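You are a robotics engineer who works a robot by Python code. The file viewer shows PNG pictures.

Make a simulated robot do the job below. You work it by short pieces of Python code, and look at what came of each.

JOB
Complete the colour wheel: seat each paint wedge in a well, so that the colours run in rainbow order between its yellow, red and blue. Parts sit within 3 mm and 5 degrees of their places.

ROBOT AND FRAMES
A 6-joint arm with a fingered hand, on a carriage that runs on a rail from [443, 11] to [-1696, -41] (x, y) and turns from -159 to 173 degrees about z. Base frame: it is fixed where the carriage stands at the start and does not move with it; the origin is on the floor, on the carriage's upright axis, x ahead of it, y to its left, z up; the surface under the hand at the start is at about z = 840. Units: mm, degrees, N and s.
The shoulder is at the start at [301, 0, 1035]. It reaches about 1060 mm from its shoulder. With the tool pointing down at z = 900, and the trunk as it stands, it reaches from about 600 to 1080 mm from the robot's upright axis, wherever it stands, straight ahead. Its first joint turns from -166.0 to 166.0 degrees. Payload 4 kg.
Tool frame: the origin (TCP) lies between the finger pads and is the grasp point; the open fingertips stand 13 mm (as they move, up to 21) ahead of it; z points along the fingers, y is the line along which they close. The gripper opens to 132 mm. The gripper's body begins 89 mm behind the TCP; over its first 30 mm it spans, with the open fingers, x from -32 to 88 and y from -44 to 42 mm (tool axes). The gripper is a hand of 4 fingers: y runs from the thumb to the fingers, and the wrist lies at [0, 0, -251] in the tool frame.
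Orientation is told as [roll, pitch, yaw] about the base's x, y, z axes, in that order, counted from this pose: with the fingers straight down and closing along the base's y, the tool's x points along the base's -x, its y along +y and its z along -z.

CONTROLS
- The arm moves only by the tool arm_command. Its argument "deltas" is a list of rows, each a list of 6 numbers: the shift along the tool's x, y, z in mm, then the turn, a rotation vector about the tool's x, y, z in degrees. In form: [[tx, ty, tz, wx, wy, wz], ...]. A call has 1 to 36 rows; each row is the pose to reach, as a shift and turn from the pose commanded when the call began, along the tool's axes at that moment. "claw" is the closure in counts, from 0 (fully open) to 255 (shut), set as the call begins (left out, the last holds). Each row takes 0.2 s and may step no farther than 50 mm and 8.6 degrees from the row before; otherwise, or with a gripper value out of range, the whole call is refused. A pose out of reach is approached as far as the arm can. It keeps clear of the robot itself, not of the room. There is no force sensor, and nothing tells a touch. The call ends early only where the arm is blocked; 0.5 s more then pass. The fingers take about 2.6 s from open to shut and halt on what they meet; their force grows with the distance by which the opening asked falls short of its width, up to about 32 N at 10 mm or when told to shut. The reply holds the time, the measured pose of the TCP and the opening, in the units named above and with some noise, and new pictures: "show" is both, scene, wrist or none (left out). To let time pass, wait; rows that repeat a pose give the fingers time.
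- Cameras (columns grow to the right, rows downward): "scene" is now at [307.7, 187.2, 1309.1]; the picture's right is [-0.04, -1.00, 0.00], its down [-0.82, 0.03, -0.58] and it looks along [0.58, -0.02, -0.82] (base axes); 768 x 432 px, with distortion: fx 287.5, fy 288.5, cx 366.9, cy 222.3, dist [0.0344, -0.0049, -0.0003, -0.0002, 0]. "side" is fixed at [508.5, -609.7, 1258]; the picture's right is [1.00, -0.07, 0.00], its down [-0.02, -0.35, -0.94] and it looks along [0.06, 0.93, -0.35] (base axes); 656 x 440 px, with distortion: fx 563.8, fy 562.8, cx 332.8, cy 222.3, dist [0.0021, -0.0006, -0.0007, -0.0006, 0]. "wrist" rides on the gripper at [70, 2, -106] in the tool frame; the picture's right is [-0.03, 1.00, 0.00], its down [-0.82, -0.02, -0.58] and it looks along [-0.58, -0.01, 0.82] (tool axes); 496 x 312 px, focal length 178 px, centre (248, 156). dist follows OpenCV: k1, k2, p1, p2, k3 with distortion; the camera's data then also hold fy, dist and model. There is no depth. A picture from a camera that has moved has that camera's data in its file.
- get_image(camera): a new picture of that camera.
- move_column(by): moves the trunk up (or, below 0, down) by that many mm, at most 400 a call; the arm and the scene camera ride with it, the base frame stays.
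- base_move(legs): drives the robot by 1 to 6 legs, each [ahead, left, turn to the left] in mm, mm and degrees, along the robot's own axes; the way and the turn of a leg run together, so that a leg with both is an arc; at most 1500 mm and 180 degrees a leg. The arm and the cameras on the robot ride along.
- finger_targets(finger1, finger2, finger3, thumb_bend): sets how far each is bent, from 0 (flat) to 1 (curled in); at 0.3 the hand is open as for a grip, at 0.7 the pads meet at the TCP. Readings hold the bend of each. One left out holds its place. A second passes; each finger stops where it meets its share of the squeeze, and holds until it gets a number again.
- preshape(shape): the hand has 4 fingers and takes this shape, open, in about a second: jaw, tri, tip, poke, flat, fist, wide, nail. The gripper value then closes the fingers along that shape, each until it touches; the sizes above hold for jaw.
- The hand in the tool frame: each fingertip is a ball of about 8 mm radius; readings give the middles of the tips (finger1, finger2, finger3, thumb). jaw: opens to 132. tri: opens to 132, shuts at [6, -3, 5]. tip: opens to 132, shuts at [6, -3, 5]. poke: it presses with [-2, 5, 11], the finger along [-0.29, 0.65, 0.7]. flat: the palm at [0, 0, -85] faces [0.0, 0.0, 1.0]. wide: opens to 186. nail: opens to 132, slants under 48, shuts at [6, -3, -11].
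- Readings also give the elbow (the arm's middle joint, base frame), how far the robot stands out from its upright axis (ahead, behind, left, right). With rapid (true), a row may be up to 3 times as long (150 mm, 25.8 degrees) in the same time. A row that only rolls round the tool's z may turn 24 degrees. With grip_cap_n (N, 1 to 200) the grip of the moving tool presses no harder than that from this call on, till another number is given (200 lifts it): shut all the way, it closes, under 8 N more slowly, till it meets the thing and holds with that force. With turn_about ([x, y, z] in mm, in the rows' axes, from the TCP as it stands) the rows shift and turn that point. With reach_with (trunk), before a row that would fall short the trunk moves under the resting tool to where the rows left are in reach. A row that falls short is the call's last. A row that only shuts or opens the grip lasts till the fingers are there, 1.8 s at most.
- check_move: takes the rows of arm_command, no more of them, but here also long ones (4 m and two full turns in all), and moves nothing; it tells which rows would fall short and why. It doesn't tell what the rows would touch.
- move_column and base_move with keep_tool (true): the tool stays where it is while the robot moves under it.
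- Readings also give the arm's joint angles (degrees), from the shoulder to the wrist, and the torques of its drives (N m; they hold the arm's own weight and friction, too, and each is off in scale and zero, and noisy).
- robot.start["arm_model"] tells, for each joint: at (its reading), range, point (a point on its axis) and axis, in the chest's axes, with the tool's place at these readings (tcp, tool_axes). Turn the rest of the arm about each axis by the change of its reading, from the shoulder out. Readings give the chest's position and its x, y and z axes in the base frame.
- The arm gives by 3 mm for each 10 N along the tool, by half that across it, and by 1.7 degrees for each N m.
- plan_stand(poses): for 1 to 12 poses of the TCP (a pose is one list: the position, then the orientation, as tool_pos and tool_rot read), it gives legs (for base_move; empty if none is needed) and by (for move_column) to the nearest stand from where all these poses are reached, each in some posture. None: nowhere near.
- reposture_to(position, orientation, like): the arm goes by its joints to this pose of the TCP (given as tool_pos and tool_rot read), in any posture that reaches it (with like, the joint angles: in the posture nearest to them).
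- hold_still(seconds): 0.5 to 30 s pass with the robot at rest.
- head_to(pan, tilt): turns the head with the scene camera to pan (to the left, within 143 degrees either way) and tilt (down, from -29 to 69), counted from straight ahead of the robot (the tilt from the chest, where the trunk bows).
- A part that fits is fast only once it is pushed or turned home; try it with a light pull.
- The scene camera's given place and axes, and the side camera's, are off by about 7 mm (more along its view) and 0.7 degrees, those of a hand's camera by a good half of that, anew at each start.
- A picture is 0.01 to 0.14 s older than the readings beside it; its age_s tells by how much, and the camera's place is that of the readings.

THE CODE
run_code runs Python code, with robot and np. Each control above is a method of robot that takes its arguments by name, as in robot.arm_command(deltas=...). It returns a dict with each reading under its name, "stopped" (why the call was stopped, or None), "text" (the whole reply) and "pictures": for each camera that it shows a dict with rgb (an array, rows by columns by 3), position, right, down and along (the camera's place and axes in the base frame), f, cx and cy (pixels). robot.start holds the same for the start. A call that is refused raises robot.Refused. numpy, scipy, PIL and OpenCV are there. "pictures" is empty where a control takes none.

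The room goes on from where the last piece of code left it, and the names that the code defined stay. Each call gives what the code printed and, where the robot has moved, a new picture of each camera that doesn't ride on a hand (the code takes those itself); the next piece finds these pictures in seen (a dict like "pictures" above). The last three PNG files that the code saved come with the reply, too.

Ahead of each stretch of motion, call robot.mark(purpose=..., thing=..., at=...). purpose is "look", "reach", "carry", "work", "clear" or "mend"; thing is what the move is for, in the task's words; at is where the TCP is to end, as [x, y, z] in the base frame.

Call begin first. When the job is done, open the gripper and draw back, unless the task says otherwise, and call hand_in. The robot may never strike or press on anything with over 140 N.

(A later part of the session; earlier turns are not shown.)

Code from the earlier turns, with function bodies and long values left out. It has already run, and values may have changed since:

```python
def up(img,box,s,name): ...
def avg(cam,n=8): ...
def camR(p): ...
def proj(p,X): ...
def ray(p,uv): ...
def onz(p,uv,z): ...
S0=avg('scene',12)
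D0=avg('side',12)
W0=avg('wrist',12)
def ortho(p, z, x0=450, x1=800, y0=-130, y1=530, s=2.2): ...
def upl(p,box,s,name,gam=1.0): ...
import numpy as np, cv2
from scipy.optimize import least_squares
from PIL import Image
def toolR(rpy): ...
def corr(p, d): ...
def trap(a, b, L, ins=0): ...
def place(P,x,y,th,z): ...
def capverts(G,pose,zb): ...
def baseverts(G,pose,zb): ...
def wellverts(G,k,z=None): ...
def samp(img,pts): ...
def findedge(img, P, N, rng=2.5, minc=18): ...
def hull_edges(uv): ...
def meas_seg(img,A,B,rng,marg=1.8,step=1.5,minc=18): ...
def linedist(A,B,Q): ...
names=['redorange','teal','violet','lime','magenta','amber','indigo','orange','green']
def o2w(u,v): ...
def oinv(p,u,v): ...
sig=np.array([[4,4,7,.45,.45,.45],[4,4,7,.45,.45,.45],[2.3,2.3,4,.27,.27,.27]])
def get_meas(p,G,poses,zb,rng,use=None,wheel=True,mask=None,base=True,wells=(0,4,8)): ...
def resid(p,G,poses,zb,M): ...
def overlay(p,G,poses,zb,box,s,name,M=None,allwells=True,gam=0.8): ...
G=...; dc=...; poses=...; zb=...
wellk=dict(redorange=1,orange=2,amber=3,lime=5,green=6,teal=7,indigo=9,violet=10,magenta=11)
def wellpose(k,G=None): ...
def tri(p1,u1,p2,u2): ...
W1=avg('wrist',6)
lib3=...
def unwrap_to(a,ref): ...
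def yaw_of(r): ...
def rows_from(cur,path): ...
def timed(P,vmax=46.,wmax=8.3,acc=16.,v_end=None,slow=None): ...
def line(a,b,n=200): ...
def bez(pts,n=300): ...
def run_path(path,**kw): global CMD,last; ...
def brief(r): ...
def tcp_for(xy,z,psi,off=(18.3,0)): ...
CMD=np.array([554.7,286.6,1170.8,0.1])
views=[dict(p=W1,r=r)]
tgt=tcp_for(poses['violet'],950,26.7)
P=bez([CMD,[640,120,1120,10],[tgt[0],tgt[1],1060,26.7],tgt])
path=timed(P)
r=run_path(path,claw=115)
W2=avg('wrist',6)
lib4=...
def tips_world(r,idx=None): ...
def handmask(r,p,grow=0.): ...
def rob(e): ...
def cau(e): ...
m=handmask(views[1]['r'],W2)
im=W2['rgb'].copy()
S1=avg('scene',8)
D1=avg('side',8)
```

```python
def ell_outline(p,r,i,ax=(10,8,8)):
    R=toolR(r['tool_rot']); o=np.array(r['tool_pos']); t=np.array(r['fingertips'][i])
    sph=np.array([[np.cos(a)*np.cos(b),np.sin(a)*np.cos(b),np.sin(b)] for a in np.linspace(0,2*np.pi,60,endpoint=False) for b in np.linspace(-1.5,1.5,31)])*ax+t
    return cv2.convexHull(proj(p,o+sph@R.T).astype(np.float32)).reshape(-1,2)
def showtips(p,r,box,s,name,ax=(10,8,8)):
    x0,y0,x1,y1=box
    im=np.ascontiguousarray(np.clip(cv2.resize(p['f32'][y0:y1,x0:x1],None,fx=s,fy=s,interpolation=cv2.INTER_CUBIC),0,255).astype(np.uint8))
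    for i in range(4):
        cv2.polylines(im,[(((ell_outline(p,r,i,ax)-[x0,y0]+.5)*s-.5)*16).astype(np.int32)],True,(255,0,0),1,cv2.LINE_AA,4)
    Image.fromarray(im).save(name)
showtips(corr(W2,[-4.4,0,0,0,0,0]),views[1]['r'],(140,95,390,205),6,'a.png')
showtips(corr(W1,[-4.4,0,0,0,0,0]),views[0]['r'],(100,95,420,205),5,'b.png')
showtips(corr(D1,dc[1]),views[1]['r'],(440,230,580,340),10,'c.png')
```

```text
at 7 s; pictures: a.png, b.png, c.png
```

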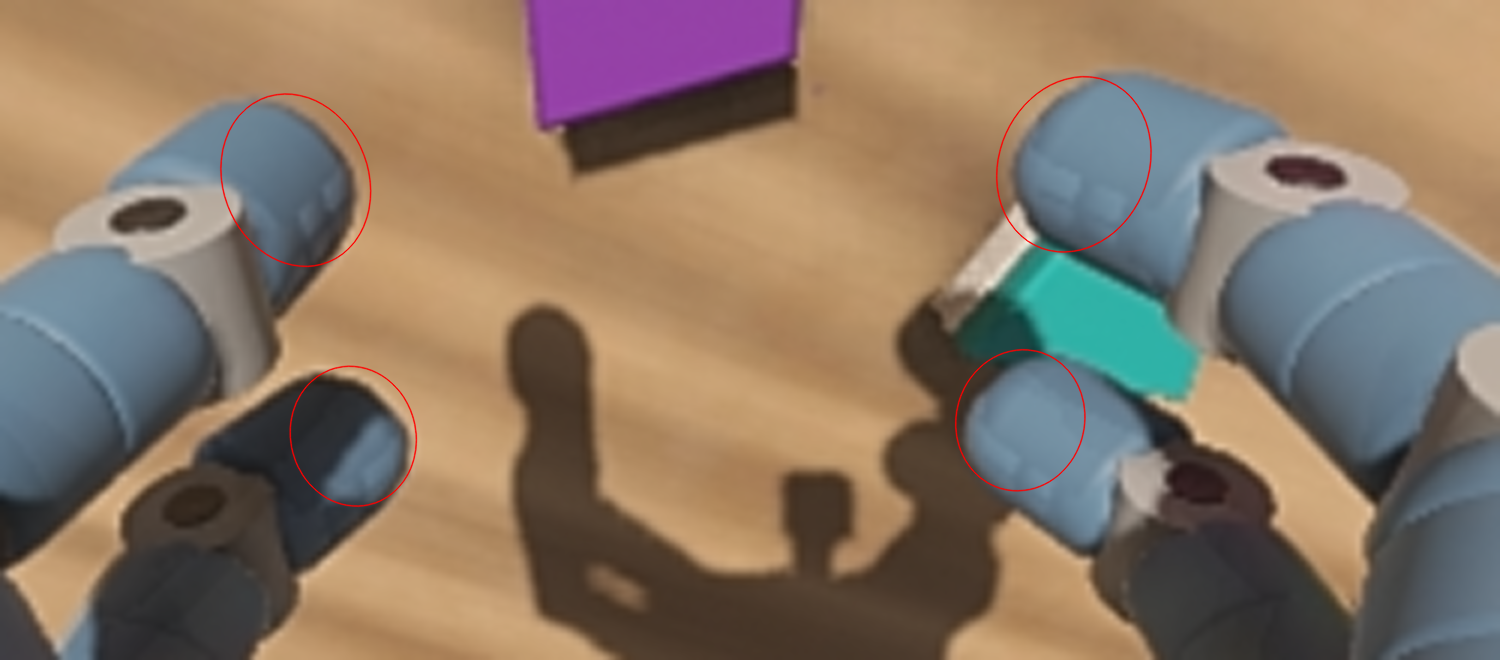

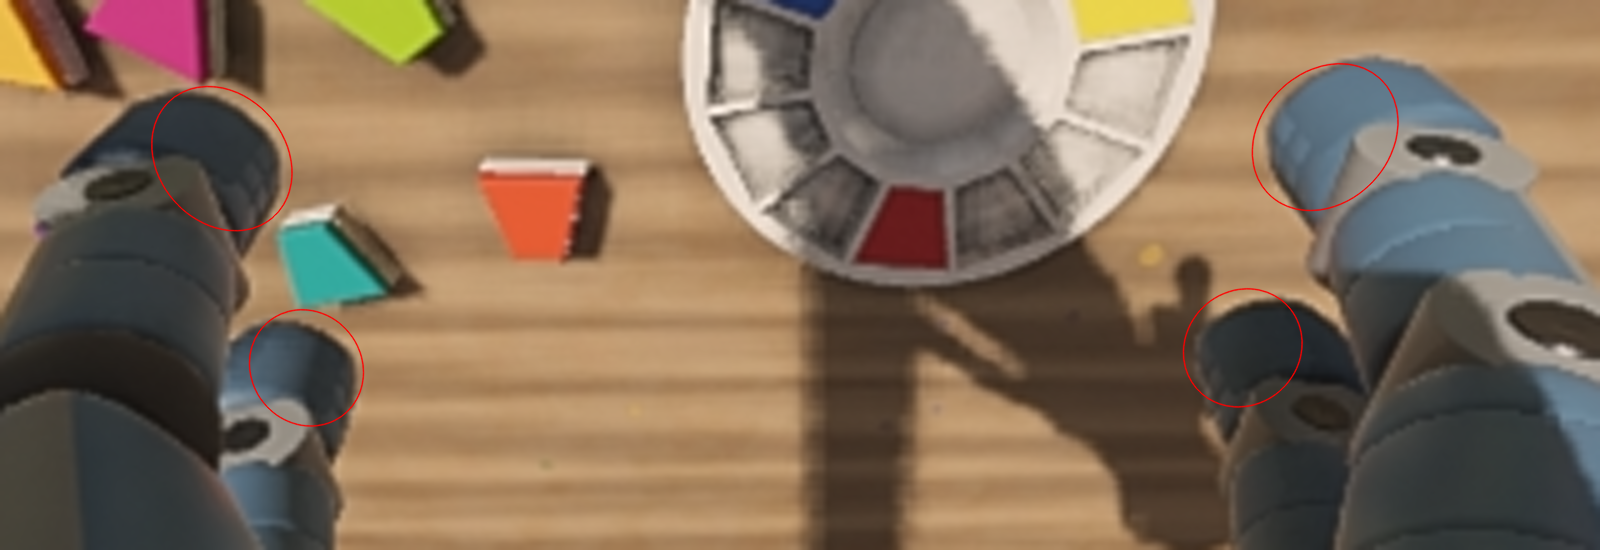

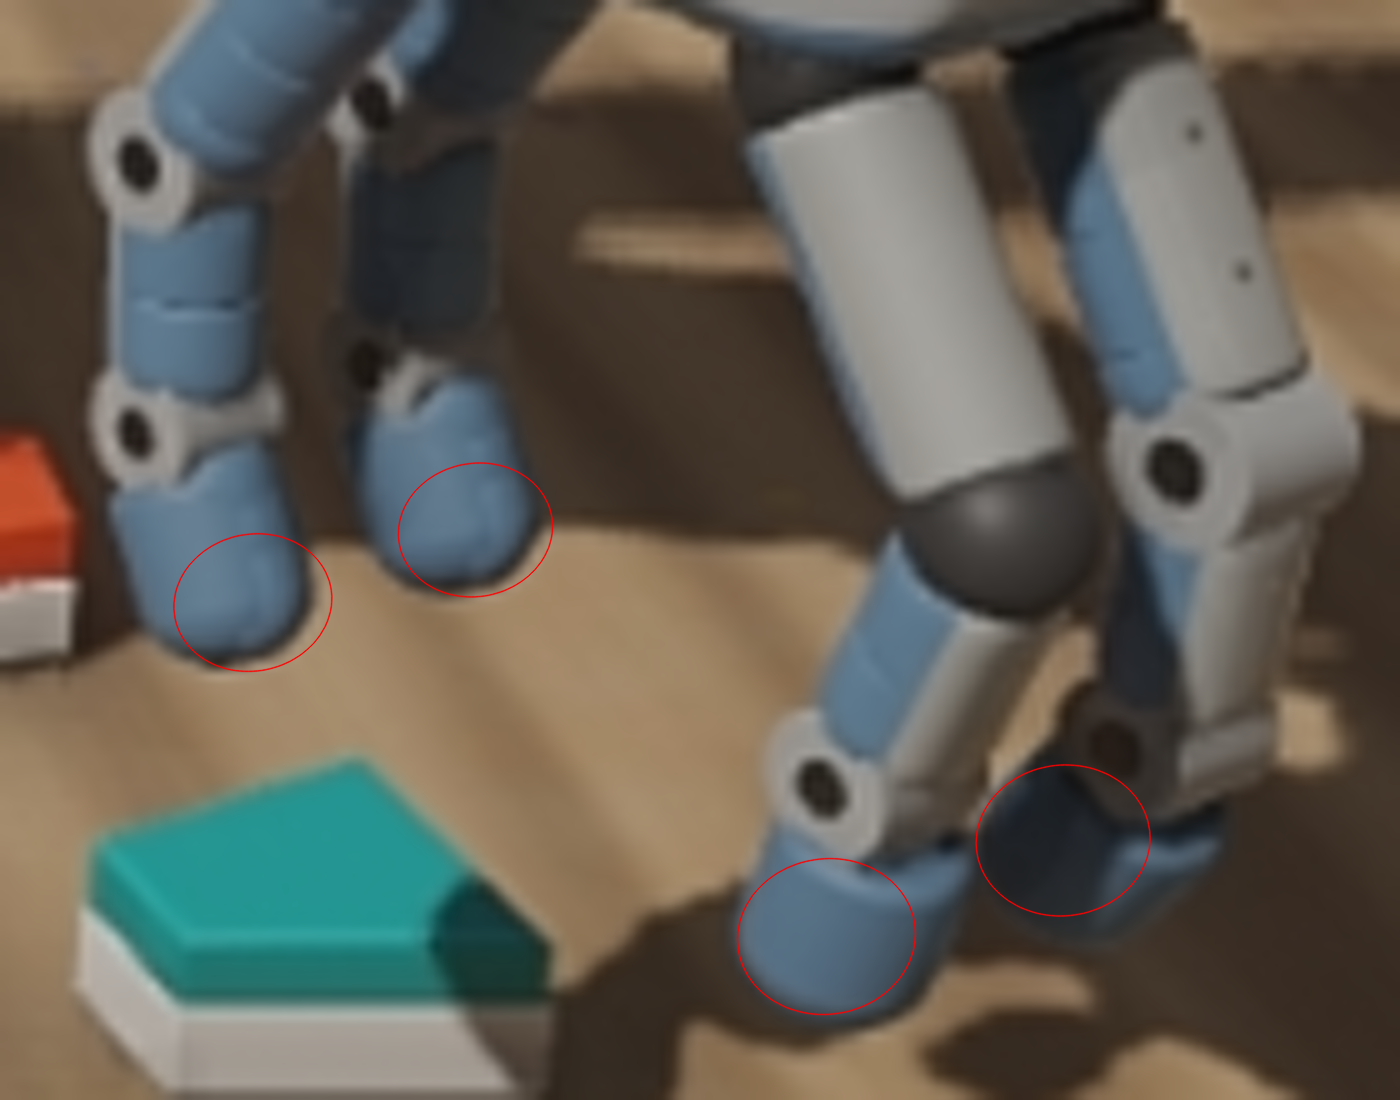

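```python
lib5=r'''
_sph=np.array([[np.cos(a)*np.cos(b),np.sin(a)*np.cos(b),np.sin(b)] for a in np.linspace(0,2*np.pi,48,endpoint=False) for b in np.linspace(-1.5,1.5,25)])*[10,8,8]
def tip_ext(p,r,out):
    R=toolR(r['tool_rot']); o=np.array(r['tool_pos']); res=[]
    for t in r['fingertips']:
        t=np.array(t,float); sy=np.sign(t[1]); t[1]+=sy*out
        u=proj(p,o+(_sph+t)@R.T)[:,0]; res.append(u.min() if sy>0 else u.max())
    return np.array(res)
CAMI={'scene':0,'side':1,'wrist':2}
def vcam(v,dc_=None,dv=None):
    p=corr(v['p'],(dc if dc_ is None else dc_)[CAMI[v['cam']]])
    dv=v.get('dv') if dv is None else dv
    return p if dv is None else corr(p,dv)
GK=['a','b','L','h1','h2','ins','ch','z0','cx','cy','th','ri','ro','w','zt']
def bundle(V,rngs=(3,1.8,1.3),gk=GK,verbose=True):
    """V: views with cam,p,r,names(list of wedges on the table seen)"""
    global dc,G,poses,tipout
    for v in V: v.setdefault('dv',np.zeros(6))
    for rng in rngs:
        zb={n:G['z0'] for n in poses}
        for v in V:
            p=vcam(v)
            if v['cam']=='wrist' and 'mask' not in v: v['mask']=handmask(v['r'],p,1.)
            ps={n:poses[n] for n in v['names']}
            v['M']=get_meas(p,G,ps,zb,rng*(1.5 if v['cam']=='wrist' and rng>2 else 1),mask=v.get('mask'),use=v.get('use'),wheel=v.get('wheel',True),wells=v.get('wells',(0,4,8)))
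        ng=len(gk)
        def un(x):
            g=dict(G); g.update(zip(gk,x[18:18+ng])); o=18+ng
            return x[:18].reshape(3,6),g,dict(zip(names,x[o:o+27].reshape(9,3))),x[o+27],x[o+28:].reshape(-1,6)
        def f(x):
            d,g,ps,to,dv=un(x); zb={n:g['z0'] for n in names}; r=[]
            for i,v in enumerate(V):
                p=vcam(v,d,dv[i]); r.append(cau(resid(p,g,ps,zb,v['M'])/0.3)*0.4)
                if 'tipu' in v: r.append((tip_ext(corr(v['p'],d[2]),v['r'],to)-v['tipu'])/0.5)
                r.append(dv[i]/({'wrist':[.3,.3,.3,.06,.06,.06],'scene':[.3,.3,.3,.06,.06,.06],'side':[.01]*3+[.002]*3}[v['cam']]))
            return np.r_[np.concatenate(r),(d/sig).ravel(),(g['ch']-1.5)/0.5,(g['ins']-.3)/0.5,np.concatenate([(ps[n]-poses[n])/30 for n in names])]
        x0=np.r_[dc.ravel(),[G[k] for k in gk],np.concatenate([poses[n] for n in names]),tipout,np.concatenate([v['dv'] for v in V])]
        s=least_squares(f,x0,x_scale='jac',max_nfev=10)
        dc,G,poses,tipout,dv=un(s.x)
        for v,d in zip(V,dv): v['dv']=d
    zb={n:G['z0'] for n in names}
    if verbose:
        C=np.linalg.pinv(s.jac.T@s.jac); sd=np.sqrt(np.diag(C))
        print('dc',dc.round(2)); print('sd wrist',sd[12:18].round(2)); print({k:(round(float(G[k]),2),round(float(sd[18+i]),2)) for i,k in enumerate(gk)},'tipout',round(tipout,2))
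        for v in V:
            e=resid(vcam(v),G,poses,zb,v['M']); print(v['cam'],len(e),np.median(np.abs(e)).round(2) if len(e) else None,v['dv'].round(2))
'''
exec(lib5)
tipout=2.; dc[2]=[-4,0,0,0,0,0]
nv=[n for n in names if n!='violet']
V=[dict(cam='scene',p=S0,names=names),dict(cam='side',p=D0,names=names),dict(cam='wrist',p=W0,r=robot.start,names=names,use=nv,tipu=np.array([353.1,338.7,170.7,155.5])),
   dict(cam='wrist',p=W1,r=views[0]['r'],names=names,use=nv),dict(cam='scene',p=S1,names=names),
   dict(cam='wrist',p=W2,r=views[1]['r'],names=names,use=['violet','magenta','lime'],wheel=False,tipu=np.array([308.8,300.3,207.5,198.7]))]
import time; t=time.time()
bundle(V,rngs=(3.5,2.5,1.5,1.3)); print(time.time()-t)
for n in names: print(n,poses[n].round(1))
zb={n:G['z0'] for n in names}
overlay(vcam(V[5]),G,poses,zb,(200,0,496,240),5,'a.png',M=V[5]['M'])
overlay(vcam(V[1]),G,poses,zb,(265,200,530,420),5,'b.png')
overlay(vcam(V[3]),G,poses,zb,(45,25,350,165),5,'c.png')
```

```text
dc [[ 0.4  -2.33 -5.23  0.41  0.43 -0.09]
 [-0.38 -0.97 -0.11  0.05 -0.11 -0.08]
 [-4.38 -0.75 -2.74 -0.04 -0.2  -0.08]]
sd wrist [0.24 1.67 1.02 0.12 0.07 0.09]
{'a': (27.18, 0.36), 'b': (14.06, 0.23), 'L': (48.99, 0.52), 'h1': (13.23, 0.32), 'h2': (24.33, 0.43), 'ins': (0.76, 0.26), 'ch': (2.08, 0.39), 'z0': (847.88, 1.6), 'cx': (637.49, 1.49), 'cy': (375.13, 0.49), 'th': (-6.26, 0.12), 'ri': (62.43, 0.24), 'ro': (111.34, 0.24), 'w': (2.59, 0.11), 'zt': (867.13, 1.58)} tipout 2.29
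scene 512 0.13 [-0.02 -0.   -0.06  0.01 -0.   -0.02]
side 706 0.14 [-0. -0. -0.  0. -0. -0.]
wrist 426 0.18 [-0.09  0.14 -0.31  0.   -0.06  0.01]
wrist 413 0.15 [ 0.1  -0.08  0.3  -0.    0.06 -0.01]
scene 497 0.13 [ 0.03 -0.01  0.05  0.    0.01  0.02]
wrist 133 0.18 [ 0.01 -0.07  0.02  0.    0.02 -0.01]
44.22891855239868
redorange [712.5 168.5 177.2]
teal [738.1  47.7  11.4]
violet [723.6 -65.1 -63.3]
lime [ 600.6  116.1 -145.4]
magenta [600.8  12.  -32.6]
amber [610.2 -73.4  93.3]
indigo [513.4 146.9  61.8]
orange [ 521.1   12.4 -177.6]
green [508.3 -78.4  30.4]
at 7 s; pictures: a.png, b.png, c.png
```

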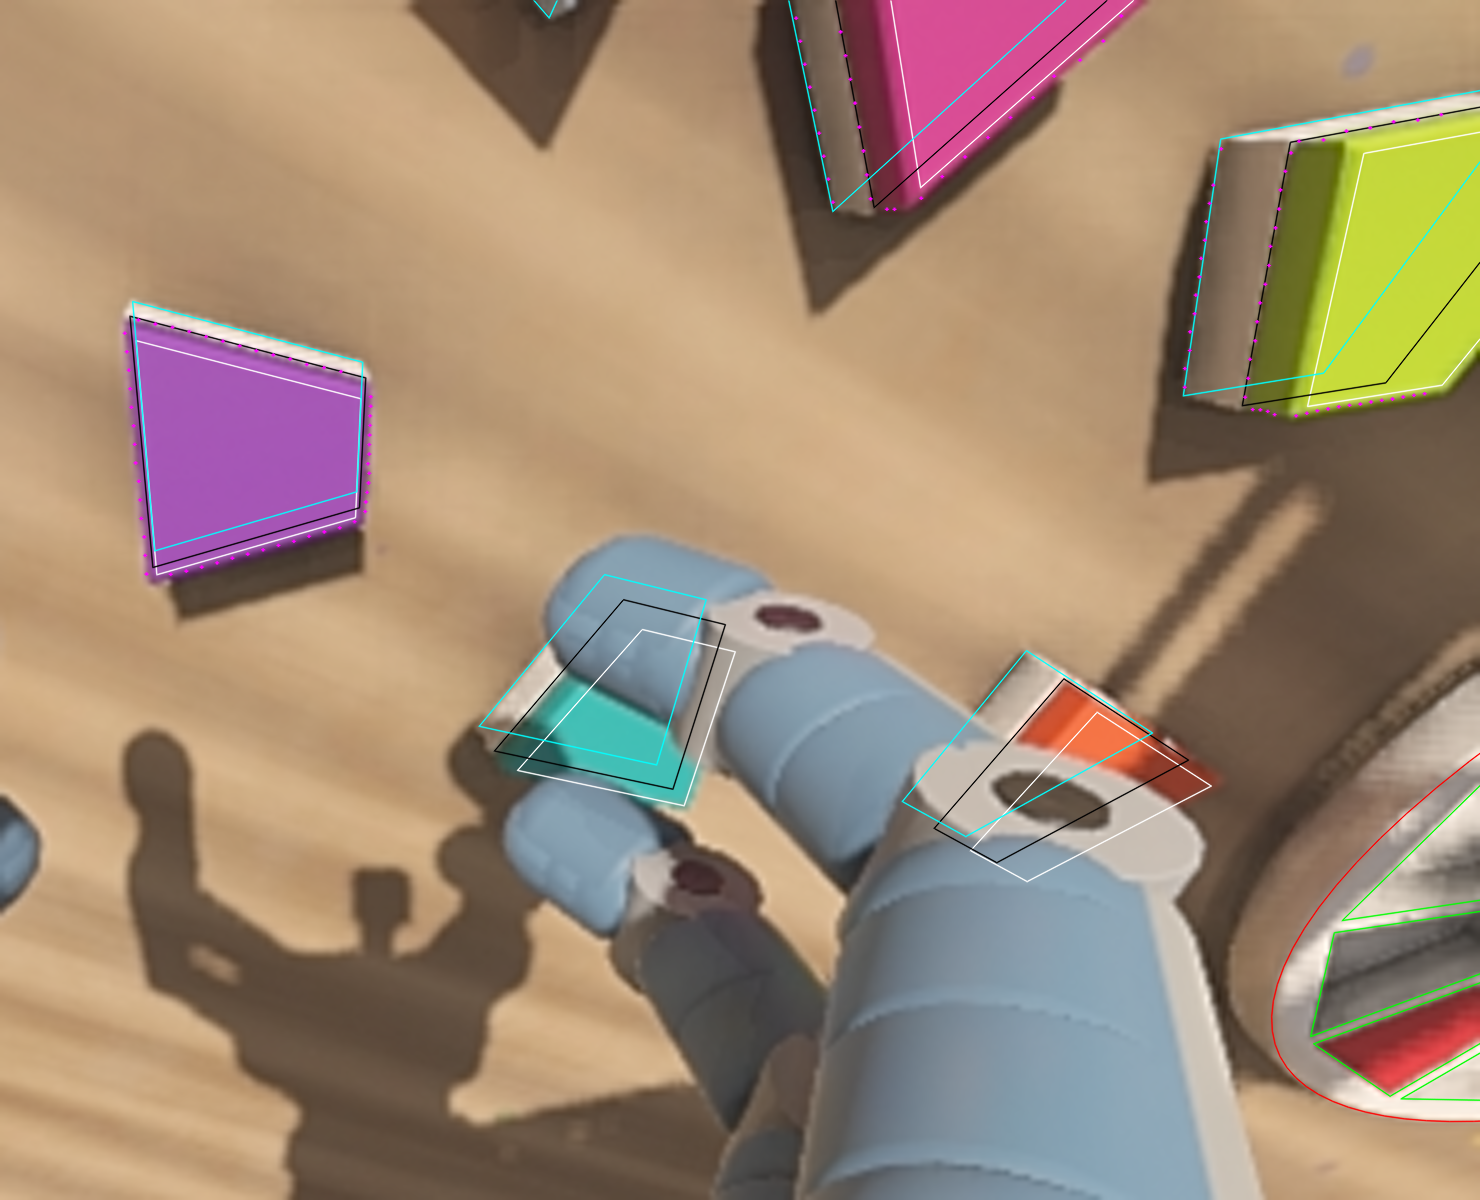

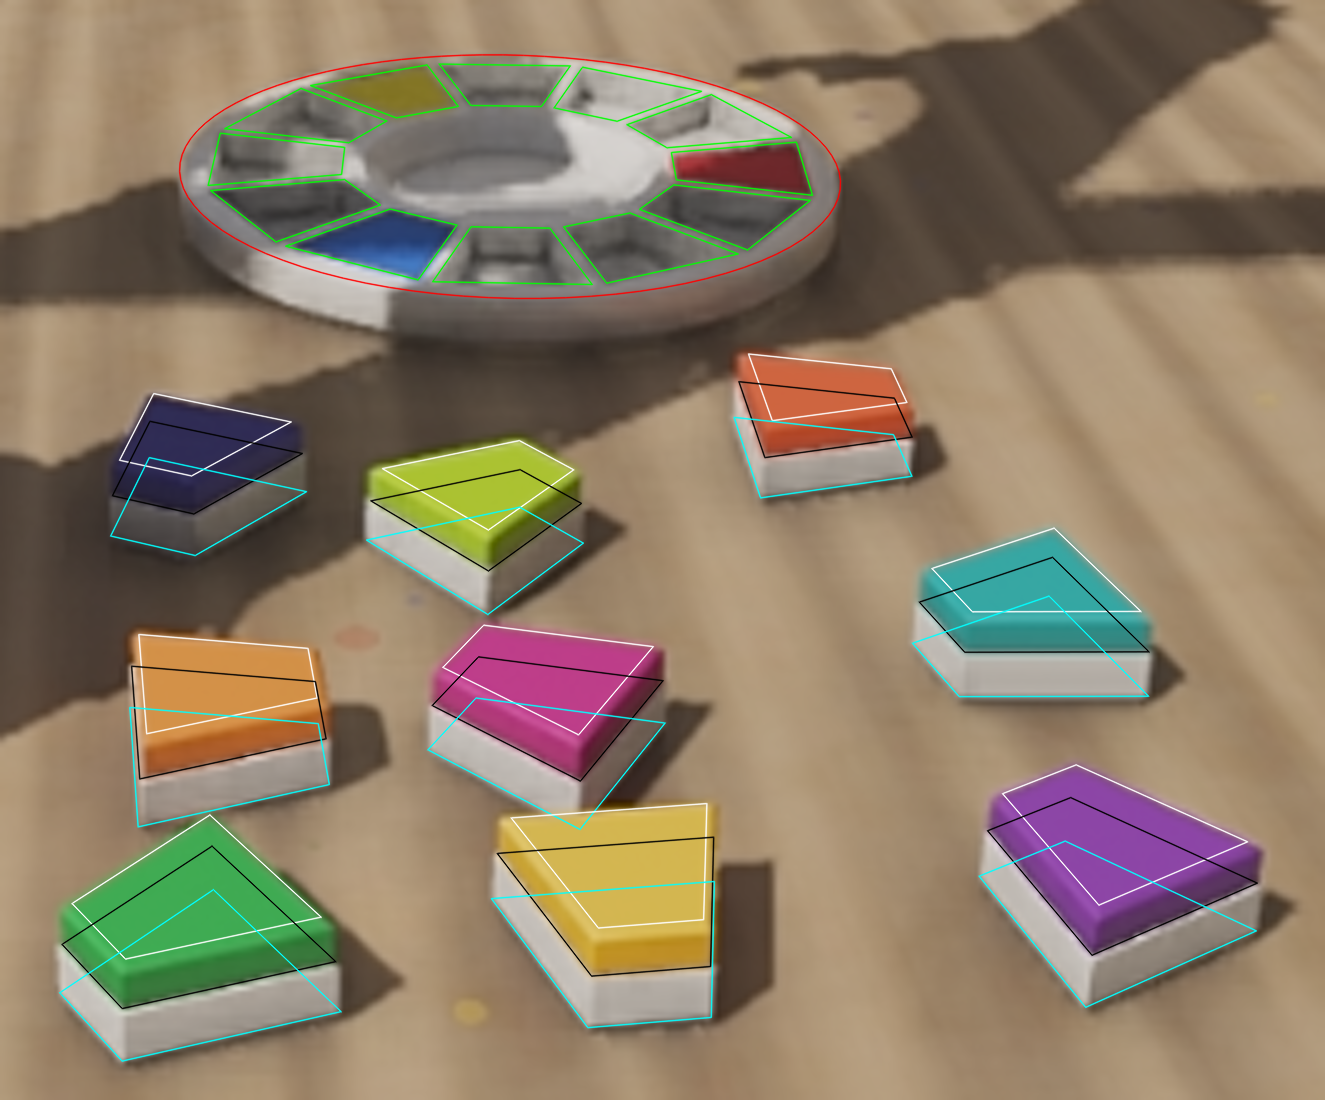

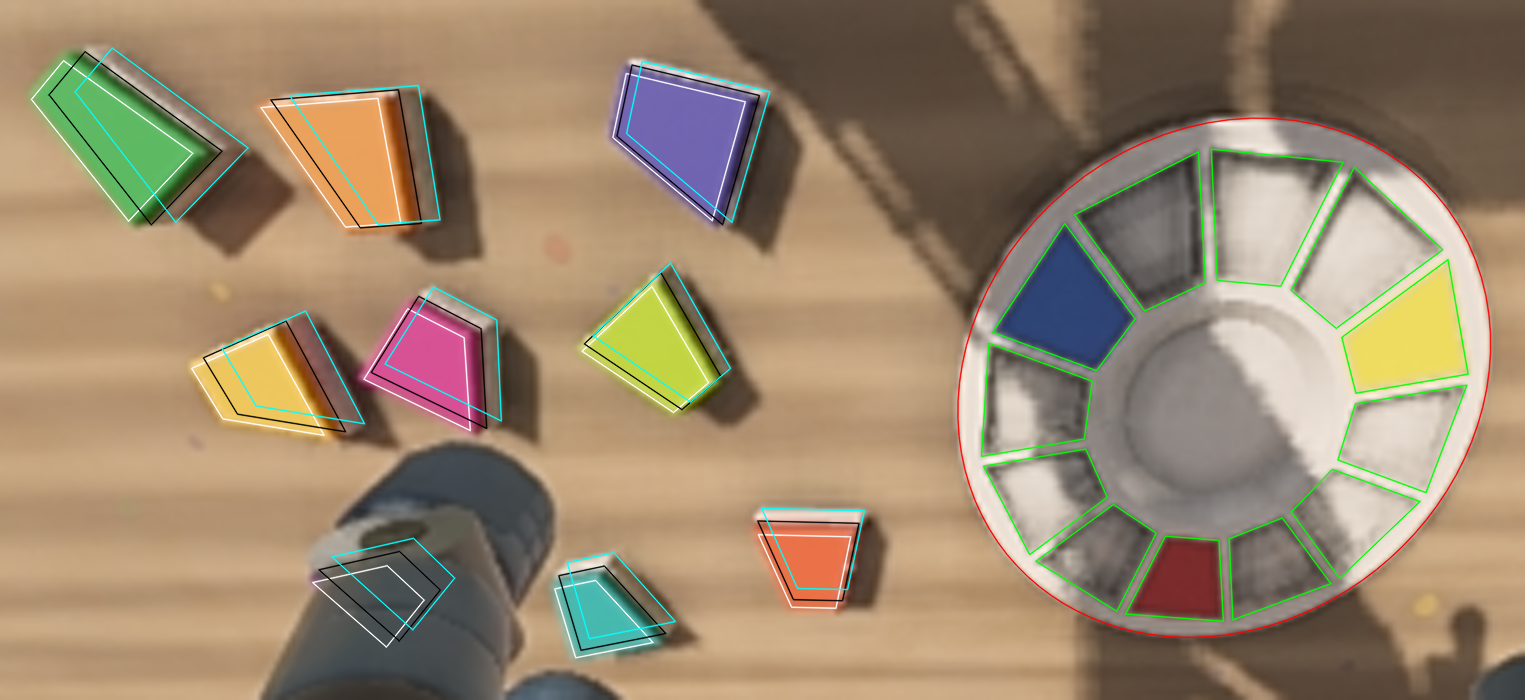

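```python
lib6=r'''
_a=np.linspace(0,2*np.pi,40,endpoint=False); _b=np.linspace(0,np.pi/2,12)
_cap=np.array([[np.cos(a)*np.cos(b),np.sin(a)*np.cos(b),np.sin(b)] for a in _a for b in _b])
def tipverts(r,i,T,shaft=8.):
    t=np.array(r['fingertips'][i],float); sy=np.sign(t[1]); al=np.radians(T['al0']+T['al1']*(74-abs(t[1]))/30)
    P=_cap*[T['wx'],T['wy'],T['wz']]; ring=P[::12].copy(); ring[:,2]=-shaft; P=np.r_[P,ring]
    # local y: inward, z: along link
    yy=P[:,1]*np.cos(al)+P[:,2]*np.sin(al); zz=-P[:,1]*np.sin(al)+P[:,2]*np.cos(al)
    low=np.hypot(T['wy']*np.sin(al),T['wz']*np.cos(al))
    Q=np.c_[t[0]+P[:,0],t[1]+sy*T['out']-sy*yy,t[2]+zz+(8-low)]
    return np.array(r['tool_pos'])+Q@toolR(r['tool_rot']).T
def tip_meas(p,r,T,spec,rng):
    out=[]
    for i,a0,a1 in spec:
        uv=proj(p,tipverts(r,i,T)); a=np.radians(np.linspace(a0,a1,12)); N=np.c_[np.cos(a),np.sin(a)]
        P=uv[(uv@N.T).argmax(0)]; off,ok=findedge(p['f32'],P,N,rng,14)
        out.append((i,(P+off[:,None]*N)[ok],N[ok]))
    return out
def tip_res(p,r,T,TM):
    return np.concatenate([(Q*N).sum(1)-(proj(p,tipverts(r,i,T))@N.T).max(0) for i,Q,N in TM])
def showtips(p,r,box,s,name,TM=None):
    x0,y0,x1,y1=box
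    im=np.ascontiguousarray(np.clip(cv2.resize(p['f32'][y0:y1,x0:x1],None,fx=s,fy=s,interpolation=cv2.INTER_CUBIC),0,255).astype(np.uint8))
    TT=lambda uv:(((uv-[x0,y0]+.5)*s-.5)*16).astype(np.int32)
    for i in range(4):
        cv2.polylines(im,[TT(cv2.convexHull(proj(p,tipverts(r,i,T)).astype(np.float32)).reshape(-1,2))],True,(255,0,0),1,cv2.LINE_AA,4)
    for i,Q,N in TM or []:
        for q in TT(Q): cv2.circle(im,tuple(int(v) for v in q),24,(255,255,0),-1,cv2.LINE_AA,4)
    if name: Image.fromarray(im).save(name)
    return im
TK=['wx','wy','wz','out','al0','al1']
def bundle(V,rngs=(3,1.8,1.3),gk=GK,verbose=True,nfev=8):
    global dc,G,poses,T
    from scipy.sparse import lil_matrix
    for v in V: v.setdefault('dv',np.zeros(6))
    for rng in rngs:
        zb={n:G['z0'] for n in poses}
        for v in V:
            p=vcam(v)
            if v['cam']=='wrist' and 'mask' not in v: v['mask']=handmask(v['r'],p,1.)
            ps={n:poses[n] for n in v['names']}
            v['M']=get_meas(p,G,ps,zb,rng*(1.5 if v['cam']=='wrist' and rng>2 else 1),mask=v.get('mask'),use=v.get('use'),wheel=v.get('wheel',True),wells=v.get('wells',(0,4,8)))
            if 'tspec' in v: v['TM']=tip_meas(corr(v['p'],dc[2]) if v['cam']=='wrist' else p,v['r'],T,v['tspec'],max(rng,1.8))
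        ng=len(gk)
        def un(x):
            g=dict(G); g.update(zip(gk,x[18:18+ng])); o=18+ng
            return x[:18].reshape(3,6),g,dict(zip(names,x[o:o+27].reshape(9,3))),dict(zip(TK,x[o+27:o+33])),x[o+33:].reshape(-1,6)
        def fv(v,d,g,ps,t,dv):
            zb={n:g['z0'] for n in names}; p=vcam(v,d,dv); r=[cau(resid(p,g,ps,zb,v['M'])/0.3)*0.4]
            if 'TM' in v: r.append(cau(tip_res(corr(v['p'],d[2]) if v['cam']=='wrist' else p,v['r'],t,v['TM'])/0.4)*0.5)
            r.append(dv/({'wrist':[.3,.3,.3,.06,.06,.06],'scene':[.3,.3,.3,.06,.06,.06],'side':[.01]*3+[.002]*3}[v['cam']]))
            return np.concatenate(r)
        def pri(d,g,ps,t): return np.r_[(d/sig).ravel(),(g['ch']-1.5)/0.5,(g['ins']-.3)/0.5,np.concatenate([(ps[n]-poses[n])/30 for n in names]),(t['al0']-20)/20,(t['al1']-15)/10]
        def f(x):
            d,g,ps,t,dv=un(x)
            return np.r_[np.concatenate([fv(v,d,g,ps,t,dv[i]) for i,v in enumerate(V)]),pri(d,g,ps,t)]
        nsh=18+ng+33
        def jac(x):
            f0=f(x); J=np.zeros((len(f0),len(x))); h=1e-4
            for k in range(nsh):
                y=x.copy(); y[k]+=h; J[:,k]=(f(y)-f0)/h
            d,g,ps,t,dv=un(x); ls=np.cumsum([0]+[len(fv(v,d,g,ps,t,dv[i])) for i,v in enumerate(V)])
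            for k in range(6):
                y=x.copy(); y[nsh+k::6]+=h; df=(f(y)-f0)/h
                for i in range(len(V)): J[ls[i]:ls[i+1],nsh+6*i+k]=df[ls[i]:ls[i+1]]
            return J
        x0=np.r_[dc.ravel(),[G[k] for k in gk],np.concatenate([poses[n] for n in names]),[T[k] for k in TK],np.concatenate([v['dv'] for v in V])]
        s=least_squares(f,x0,jac=jac,x_scale='jac',max_nfev=nfev)
        dc,G,poses,T,dv=un(s.x)
        for v,d in zip(V,dv): v['dv']=d
    if verbose:
        C=np.linalg.pinv(s.jac.T@s.jac); sd=np.sqrt(np.diag(C))
        print('dc',dc.round(2)); print('sd wrist',sd[12:18].round(2)); print({k:(round(float(G[k]),2),round(float(sd[18+i]),2)) for i,k in enumerate(gk)},{k:round(float(T[k]),2) for k in TK})
        zb={n:G['z0'] for n in names}
        for v in V:
            e=resid(vcam(v),G,poses,zb,v['M']); print(v['cam'],len(e),np.median(np.abs(e)).round(2) if len(e) else None,v['dv'].round(2),np.median(np.abs(tip_res(corr(v['p'],dc[2]) if v['cam']=='wrist' else vcam(v),v['r'],T,v['TM']))).round(2) if 'TM' in v else '')
'''
exec(lib6)
T=dict(wx=10.,wy=8.,wz=8.,out=2.,al0=20.,al1=15.)
WSP=[(0,150,290),(1,150,280),(2,-100,30),(3,-110,30)]
V[0].update(r=robot.start,tspec=[(0,10,170),(1,10,110),(3,20,170)])
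V[1].update(r=robot.start,tspec=[(3,0,180),(2,0,150)])
V[2].update(tspec=[(0,170,290),(1,170,280),(2,-100,10),(3,-110,10)]); V[5].update(tspec=[(0,190,290),(1,130,230),(2,-120,30),(3,-120,30)])
V[4].update(r=views[1]['r'],tspec=[(i,20,160) for i in range(4)])
V.append(dict(cam='side',p=D1,names=names,r=views[1]['r'],tspec=[(0,10,170),(1,10,170),(3,30,180),(2,30,130)]))
bundle(V,rngs=(3,2,1.4))
ims=[showtips(vcam(V[0]),V[0]['r'],(110,50,360,130),6,None,V[0]['TM']),showtips(corr(W2,dc[2]),V[5]['r'],(140,95,390,205),6,None,V[5]['TM'])]
Image.fromarray(np.vstack(ims)).save('a.png')
ims=[showtips(vcam(V[1]),V[1]['r'],(290,20,360,100),7,None,V[1]['TM']),showtips(vcam(V[6]),V[6]['r'],(440,260,580,340),7,None,V[6]['TM'])]
Image.fromarray(np.hstack(ims)).save('b.png')
showtips(vcam(V[4]),V[4]['r'],(425,70,515,130),12,'c.png',V[4]['TM']);
for n in names: print(n,poses[n].round(1))
```

```text
dc [[-1.88 -3.05 -0.1   0.37  0.51 -0.09]
 [ 1.52  0.98  4.19  0.02 -0.09 -0.11]
 [-4.12 -0.11  2.01  0.05 -0.14 -0.04]]
sd wrist [0.2  0.35 0.4  0.09 0.06 0.06]
{'a': (27.17, 0.29), 'b': (14.1, 0.19), 'L': (49.01, 0.42), 'h1': (13.07, 0.24), 'h2': (24.32, 0.35), 'ins': (0.84, 0.21), 'ch': (2.18, 0.34), 'z0': (845.16, 0.37), 'cx': (639.9, 0.48), 'cy': (375.9, 0.35), 'th': (-6.27, 0.09), 'ri': (62.28, 0.22), 'ro': (111.09, 0.2), 'w': (2.61, 0.11), 'zt': (864.08, 0.39)} {'wx': 9.26, 'wy': 9.79, 'wz': 5.93, 'out': 1.13, 'al0': 1.02, 'al1': 29.45}
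scene 516 0.14 [-0.06  0.02 -0.06 -0.01  0.   -0.02] 0.33
side 709 0.12 [-0.  0.  0. -0. -0.  0.] 0.09
wrist 421 0.19 [-0.04  0.17 -0.32 -0.   -0.05  0.01] 0.3
wrist 411 0.17 [ 0.17 -0.06  0.27 -0.    0.06  0.  ] 
scene 484 0.13 [ 0.05 -0.04  0.06  0.01  0.01  0.02] 0.15
wrist 134 0.22 [ 0.18 -0.14  0.01  0.01  0.03 -0.01] 0.33
side 701 0.12 [ 0. -0. -0.  0.  0. -0.] 0.33
redorange [714.4 169.9 177.4]
teal [740.1  49.2  11.2]
violet [725.7 -63.2 -63.3]
lime [ 603.   117.5 -145.3]
magenta [603.1  13.6 -32.8]
amber [612.6 -71.4  93.3]
indigo [515.9 147.9  61.8]
orange [ 523.6   14.  -177.6]
green [510.7 -76.6  30.4]
at 7 s; pictures: a.png, b.png, c.png
```

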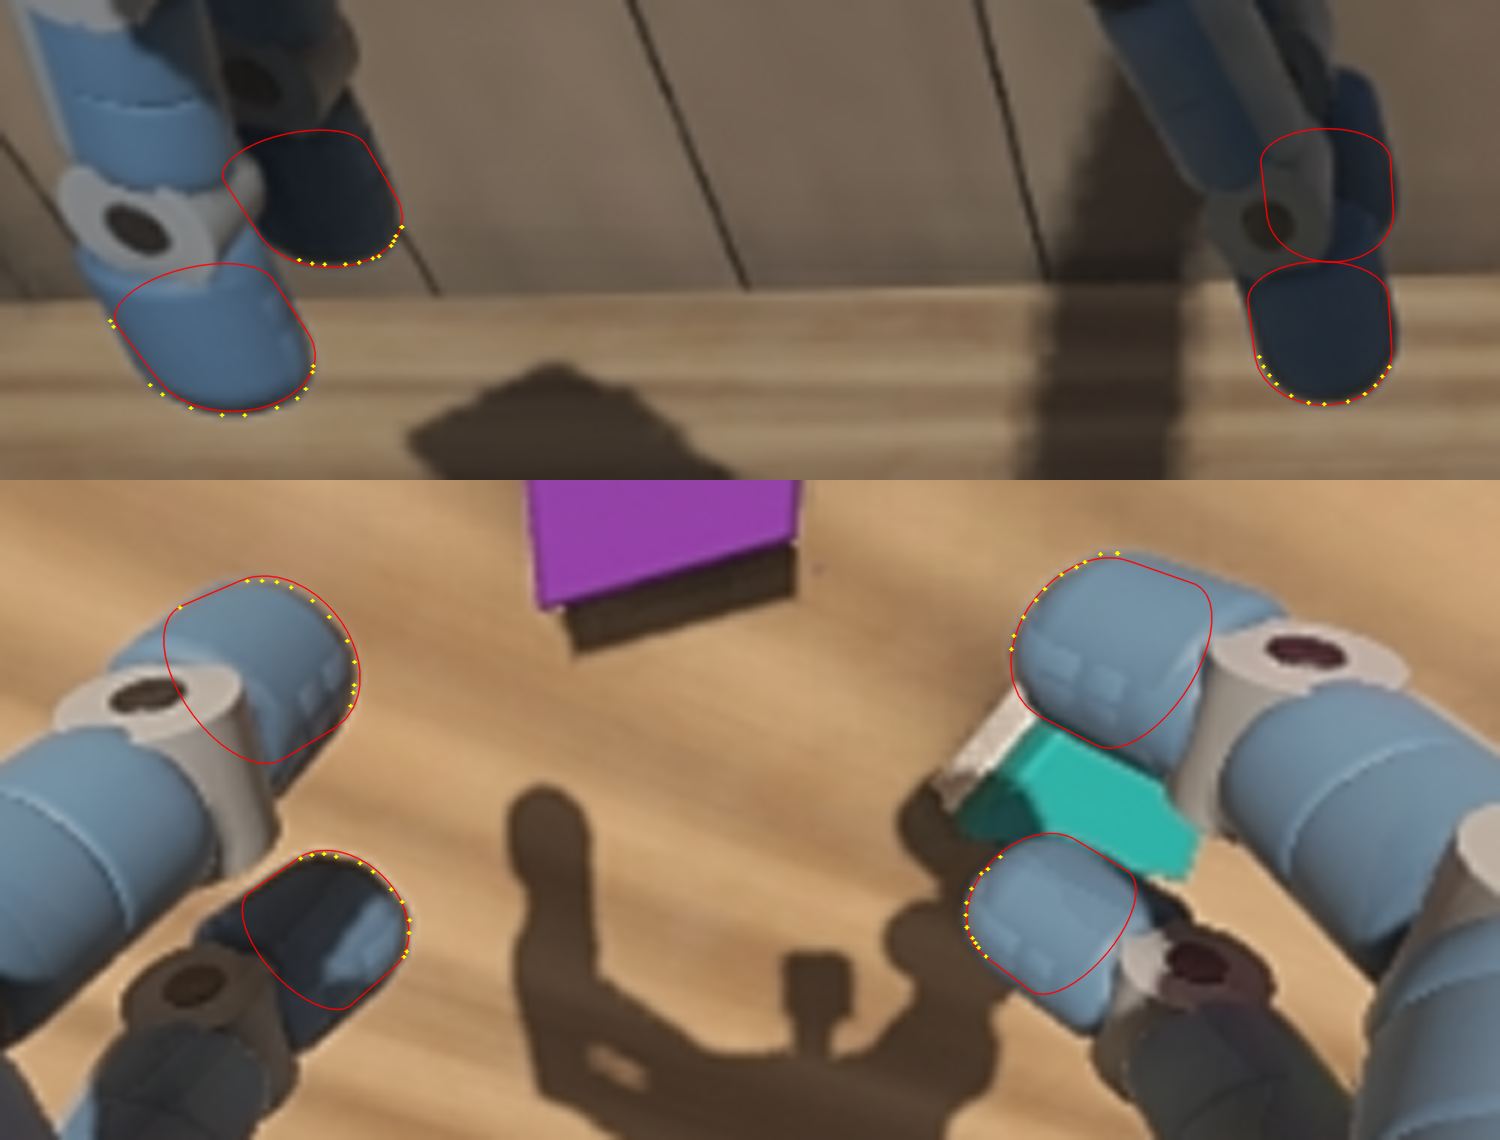

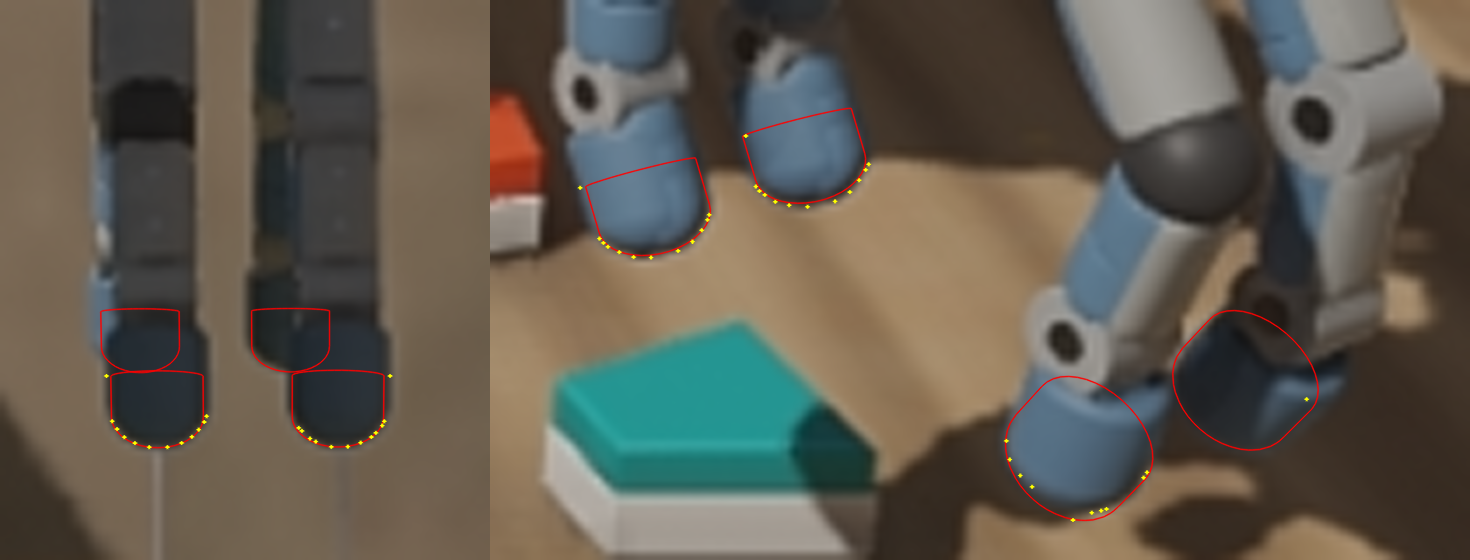

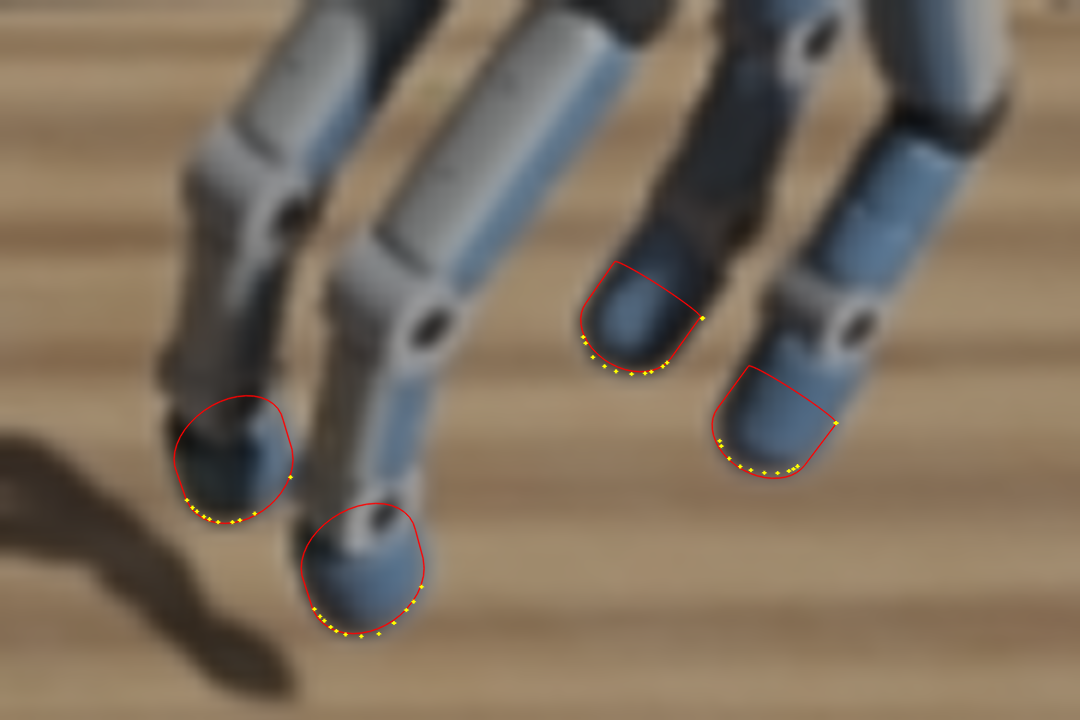

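```python
import itertools, functools
def polydist(poly,pt): return -cv2.pointPolygonTest(poly.astype(np.float32),(float(pt[0]),float(pt[1])),True)
def clear(n,psi,m):
    R=toolR([0,0,psi]); c=poses[n][:2]; poly=place(trap(G['a'],G['b'],G['L']),*poses[m],0)[:,:2]
    return min(polydist(poly,c+(R@np.array([x,y,0]))[:2])-10 for x,y in [(0,39),(0,44),(0,-39),(0,-44),(-36.3,76),(-36.3,-76)])
def j7(xy,psi):
    t=tcp_for(xy,0,psi); return np.degrees(np.arctan2(t[1]+2.8,t[0]-171.4))-psi-90
opts={}
for n in names:
    opts[n]=[]; wp=wellpose(wellk[n])
    for s in (-90,90):
        for a in (-720,-360,0,360):
            p1=poses[n][2]+s+a
            if abs(j7(poses[n],p1))>169: continue
            c=[wp[2]+s+b for b in (-720,-360,0,360) if abs(j7(wp,wp[2]+s+b))<169]
            if not c: continue
            p2=min(c,key=lambda q:abs(q-p1))
            bl={m:round(clear(n,p1,m),1) for m in names if m!=n and clear(n,p1,m)<6}
            opts[n].append((round(p1,1),round(p2,1),s,bl)); print(n,opts[n][-1],round(j7(poses[n],p1)),round(j7(wp,p2)))
@functools.lru_cache(None)
def best(rem,psi):
    if not rem: return (0,())
    b=(1e9,())
    for n in rem:
        for p1,p2,s,bl in opts[n]:
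            if any(m in rem and d<4 for m,d in bl.items()): continue
            c,seq=best(tuple(m for m in rem if m!=n),p2)
            c+=max(abs(p1-psi),60)+0.3*abs(p1-psi)+abs(p2-p1)
            if c<b[0]: b=(c,((n,p1,p2,s),)+seq)
    return b
print(best(tuple(n for n in names if n!='violet'),23.7))
```

```text
redorange (np.float64(87.4), np.float64(-66.3), -90, {}) -158 12
redorange (np.float64(-92.6), np.float64(113.7), 90, {'lime': 4.5}) 19 -165
teal (np.float64(-78.8), np.float64(113.7), -90, {}) -8 -160
violet (np.float64(-153.3), np.float64(-156.3), -90, {}) 56 97
violet (np.float64(26.7), np.float64(23.7), 90, {'teal': -0.7}) -122 -83
lime (np.float64(-235.3), np.float64(53.7), -90, {'indigo': 5.8}) 163 -96
lime (np.float64(-55.3), np.float64(-126.3), 90, {'redorange': 3.3}) -21 83
magenta (np.float64(-122.8), np.float64(-126.3), -90, {'amber': 1.5, 'orange': -20.9}) 33 67
magenta (np.float64(57.2), np.float64(53.7), 90, {}) -143 -112
amber (np.float64(3.3), np.float64(-6.3), -90, {'magenta': -4.9}) -102 -41
amber (np.float64(-176.7), np.float64(-186.3), 90, {'magenta': -4.9}) 77 142
indigo (np.float64(-28.2), np.float64(-186.3), -90, {}) -40 130
indigo (np.float64(-208.2), np.float64(-6.3), 90, {}) 144 -52
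orange (np.float64(-87.6), np.float64(-216.3), 90, {'magenta': -6.5}) -3 169
green (np.float64(-59.6), np.float64(83.7), -90, {'amber': -13.6}) -45 -127
green (np.float64(-239.6), np.float64(-96.3), 90, {'orange': 2.0}) 140 50
(np.float64(1458.1399999999999), (('magenta', np.float64(57.2), np.float64(53.7), 90), ('amber', np.float64(3.3), np.float64(-6.3), -90), ('teal', np.float64(-78.8), np.float64(113.7), -90), ('redorange', np.float64(87.4), np.float64(-66.3), -90), ('lime', np.float64(-55.3), np.float64(-126.3), 90), ('orange', np.float64(-87.6), np.float64(-216.3), 90), ('green', np.float64(-239.6), np.float64(-96.3), 90), ('indigo', np.float64(-28.2), np.float64(-186.3), -90)))
at 7 s; pictures: none, as the robot has not moved
```

```python
def meas(r): return np.r_[r['tool_pos'],yaw_of(r)]
def goto_line(des,**kw):
    tgt=np.array(des,float)-(meas(last)-CMD)
    return run_path(timed(line(CMD,tgt),vmax=30,acc=10),**kw)
HC=18.5
des=tcp_for(poses['violet'],G['z0']+HC+5.2,poses['violet'][2]+90,off=(18.15,-0.3)); print(des)
robot.mark(purpose='reach',thing='violet paint wedge',at=des[:3].round(1).tolist())
r=goto_line(des,grip_cap_n=14); brief(r)
W3=avg('wrist',4); D3=avg('side',4)
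zb={n:G['z0'] for n in names}
overlay(corr(W3,dc[2]),G,poses,zb,(140,50,390,220),6,'a.png')
showtips(corr(D3,dc[1]),r,(440,310,560,410),10,'b.png');
```

```text
[741.7956627  -54.81345339 868.86292136  26.6700104 ]
t 8.6 pos [739.6, -53.4, 869.1] rot [-0.1, -0.2, 26.7] open 71.8 bend [0.48, 0.48, 0.48, 0.48] 
 tips [[18.0, 43.6, 5.1], [-18.2, 43.8, 4.9], [-18.1, -44.3, 4.4], [18.3, -44.2, 5.4]] 
 q [5.3, 35.3, 0.0, 99.8, 0.1, 44.7, -121.9] tq [0.45, -23.85, 0.3, -6.47, -0.02, -0.11, 0.04] cmd [742.56 -54.79 867.76  26.67]
at 9 s; pictures: scene, side, a.png, b.png
```

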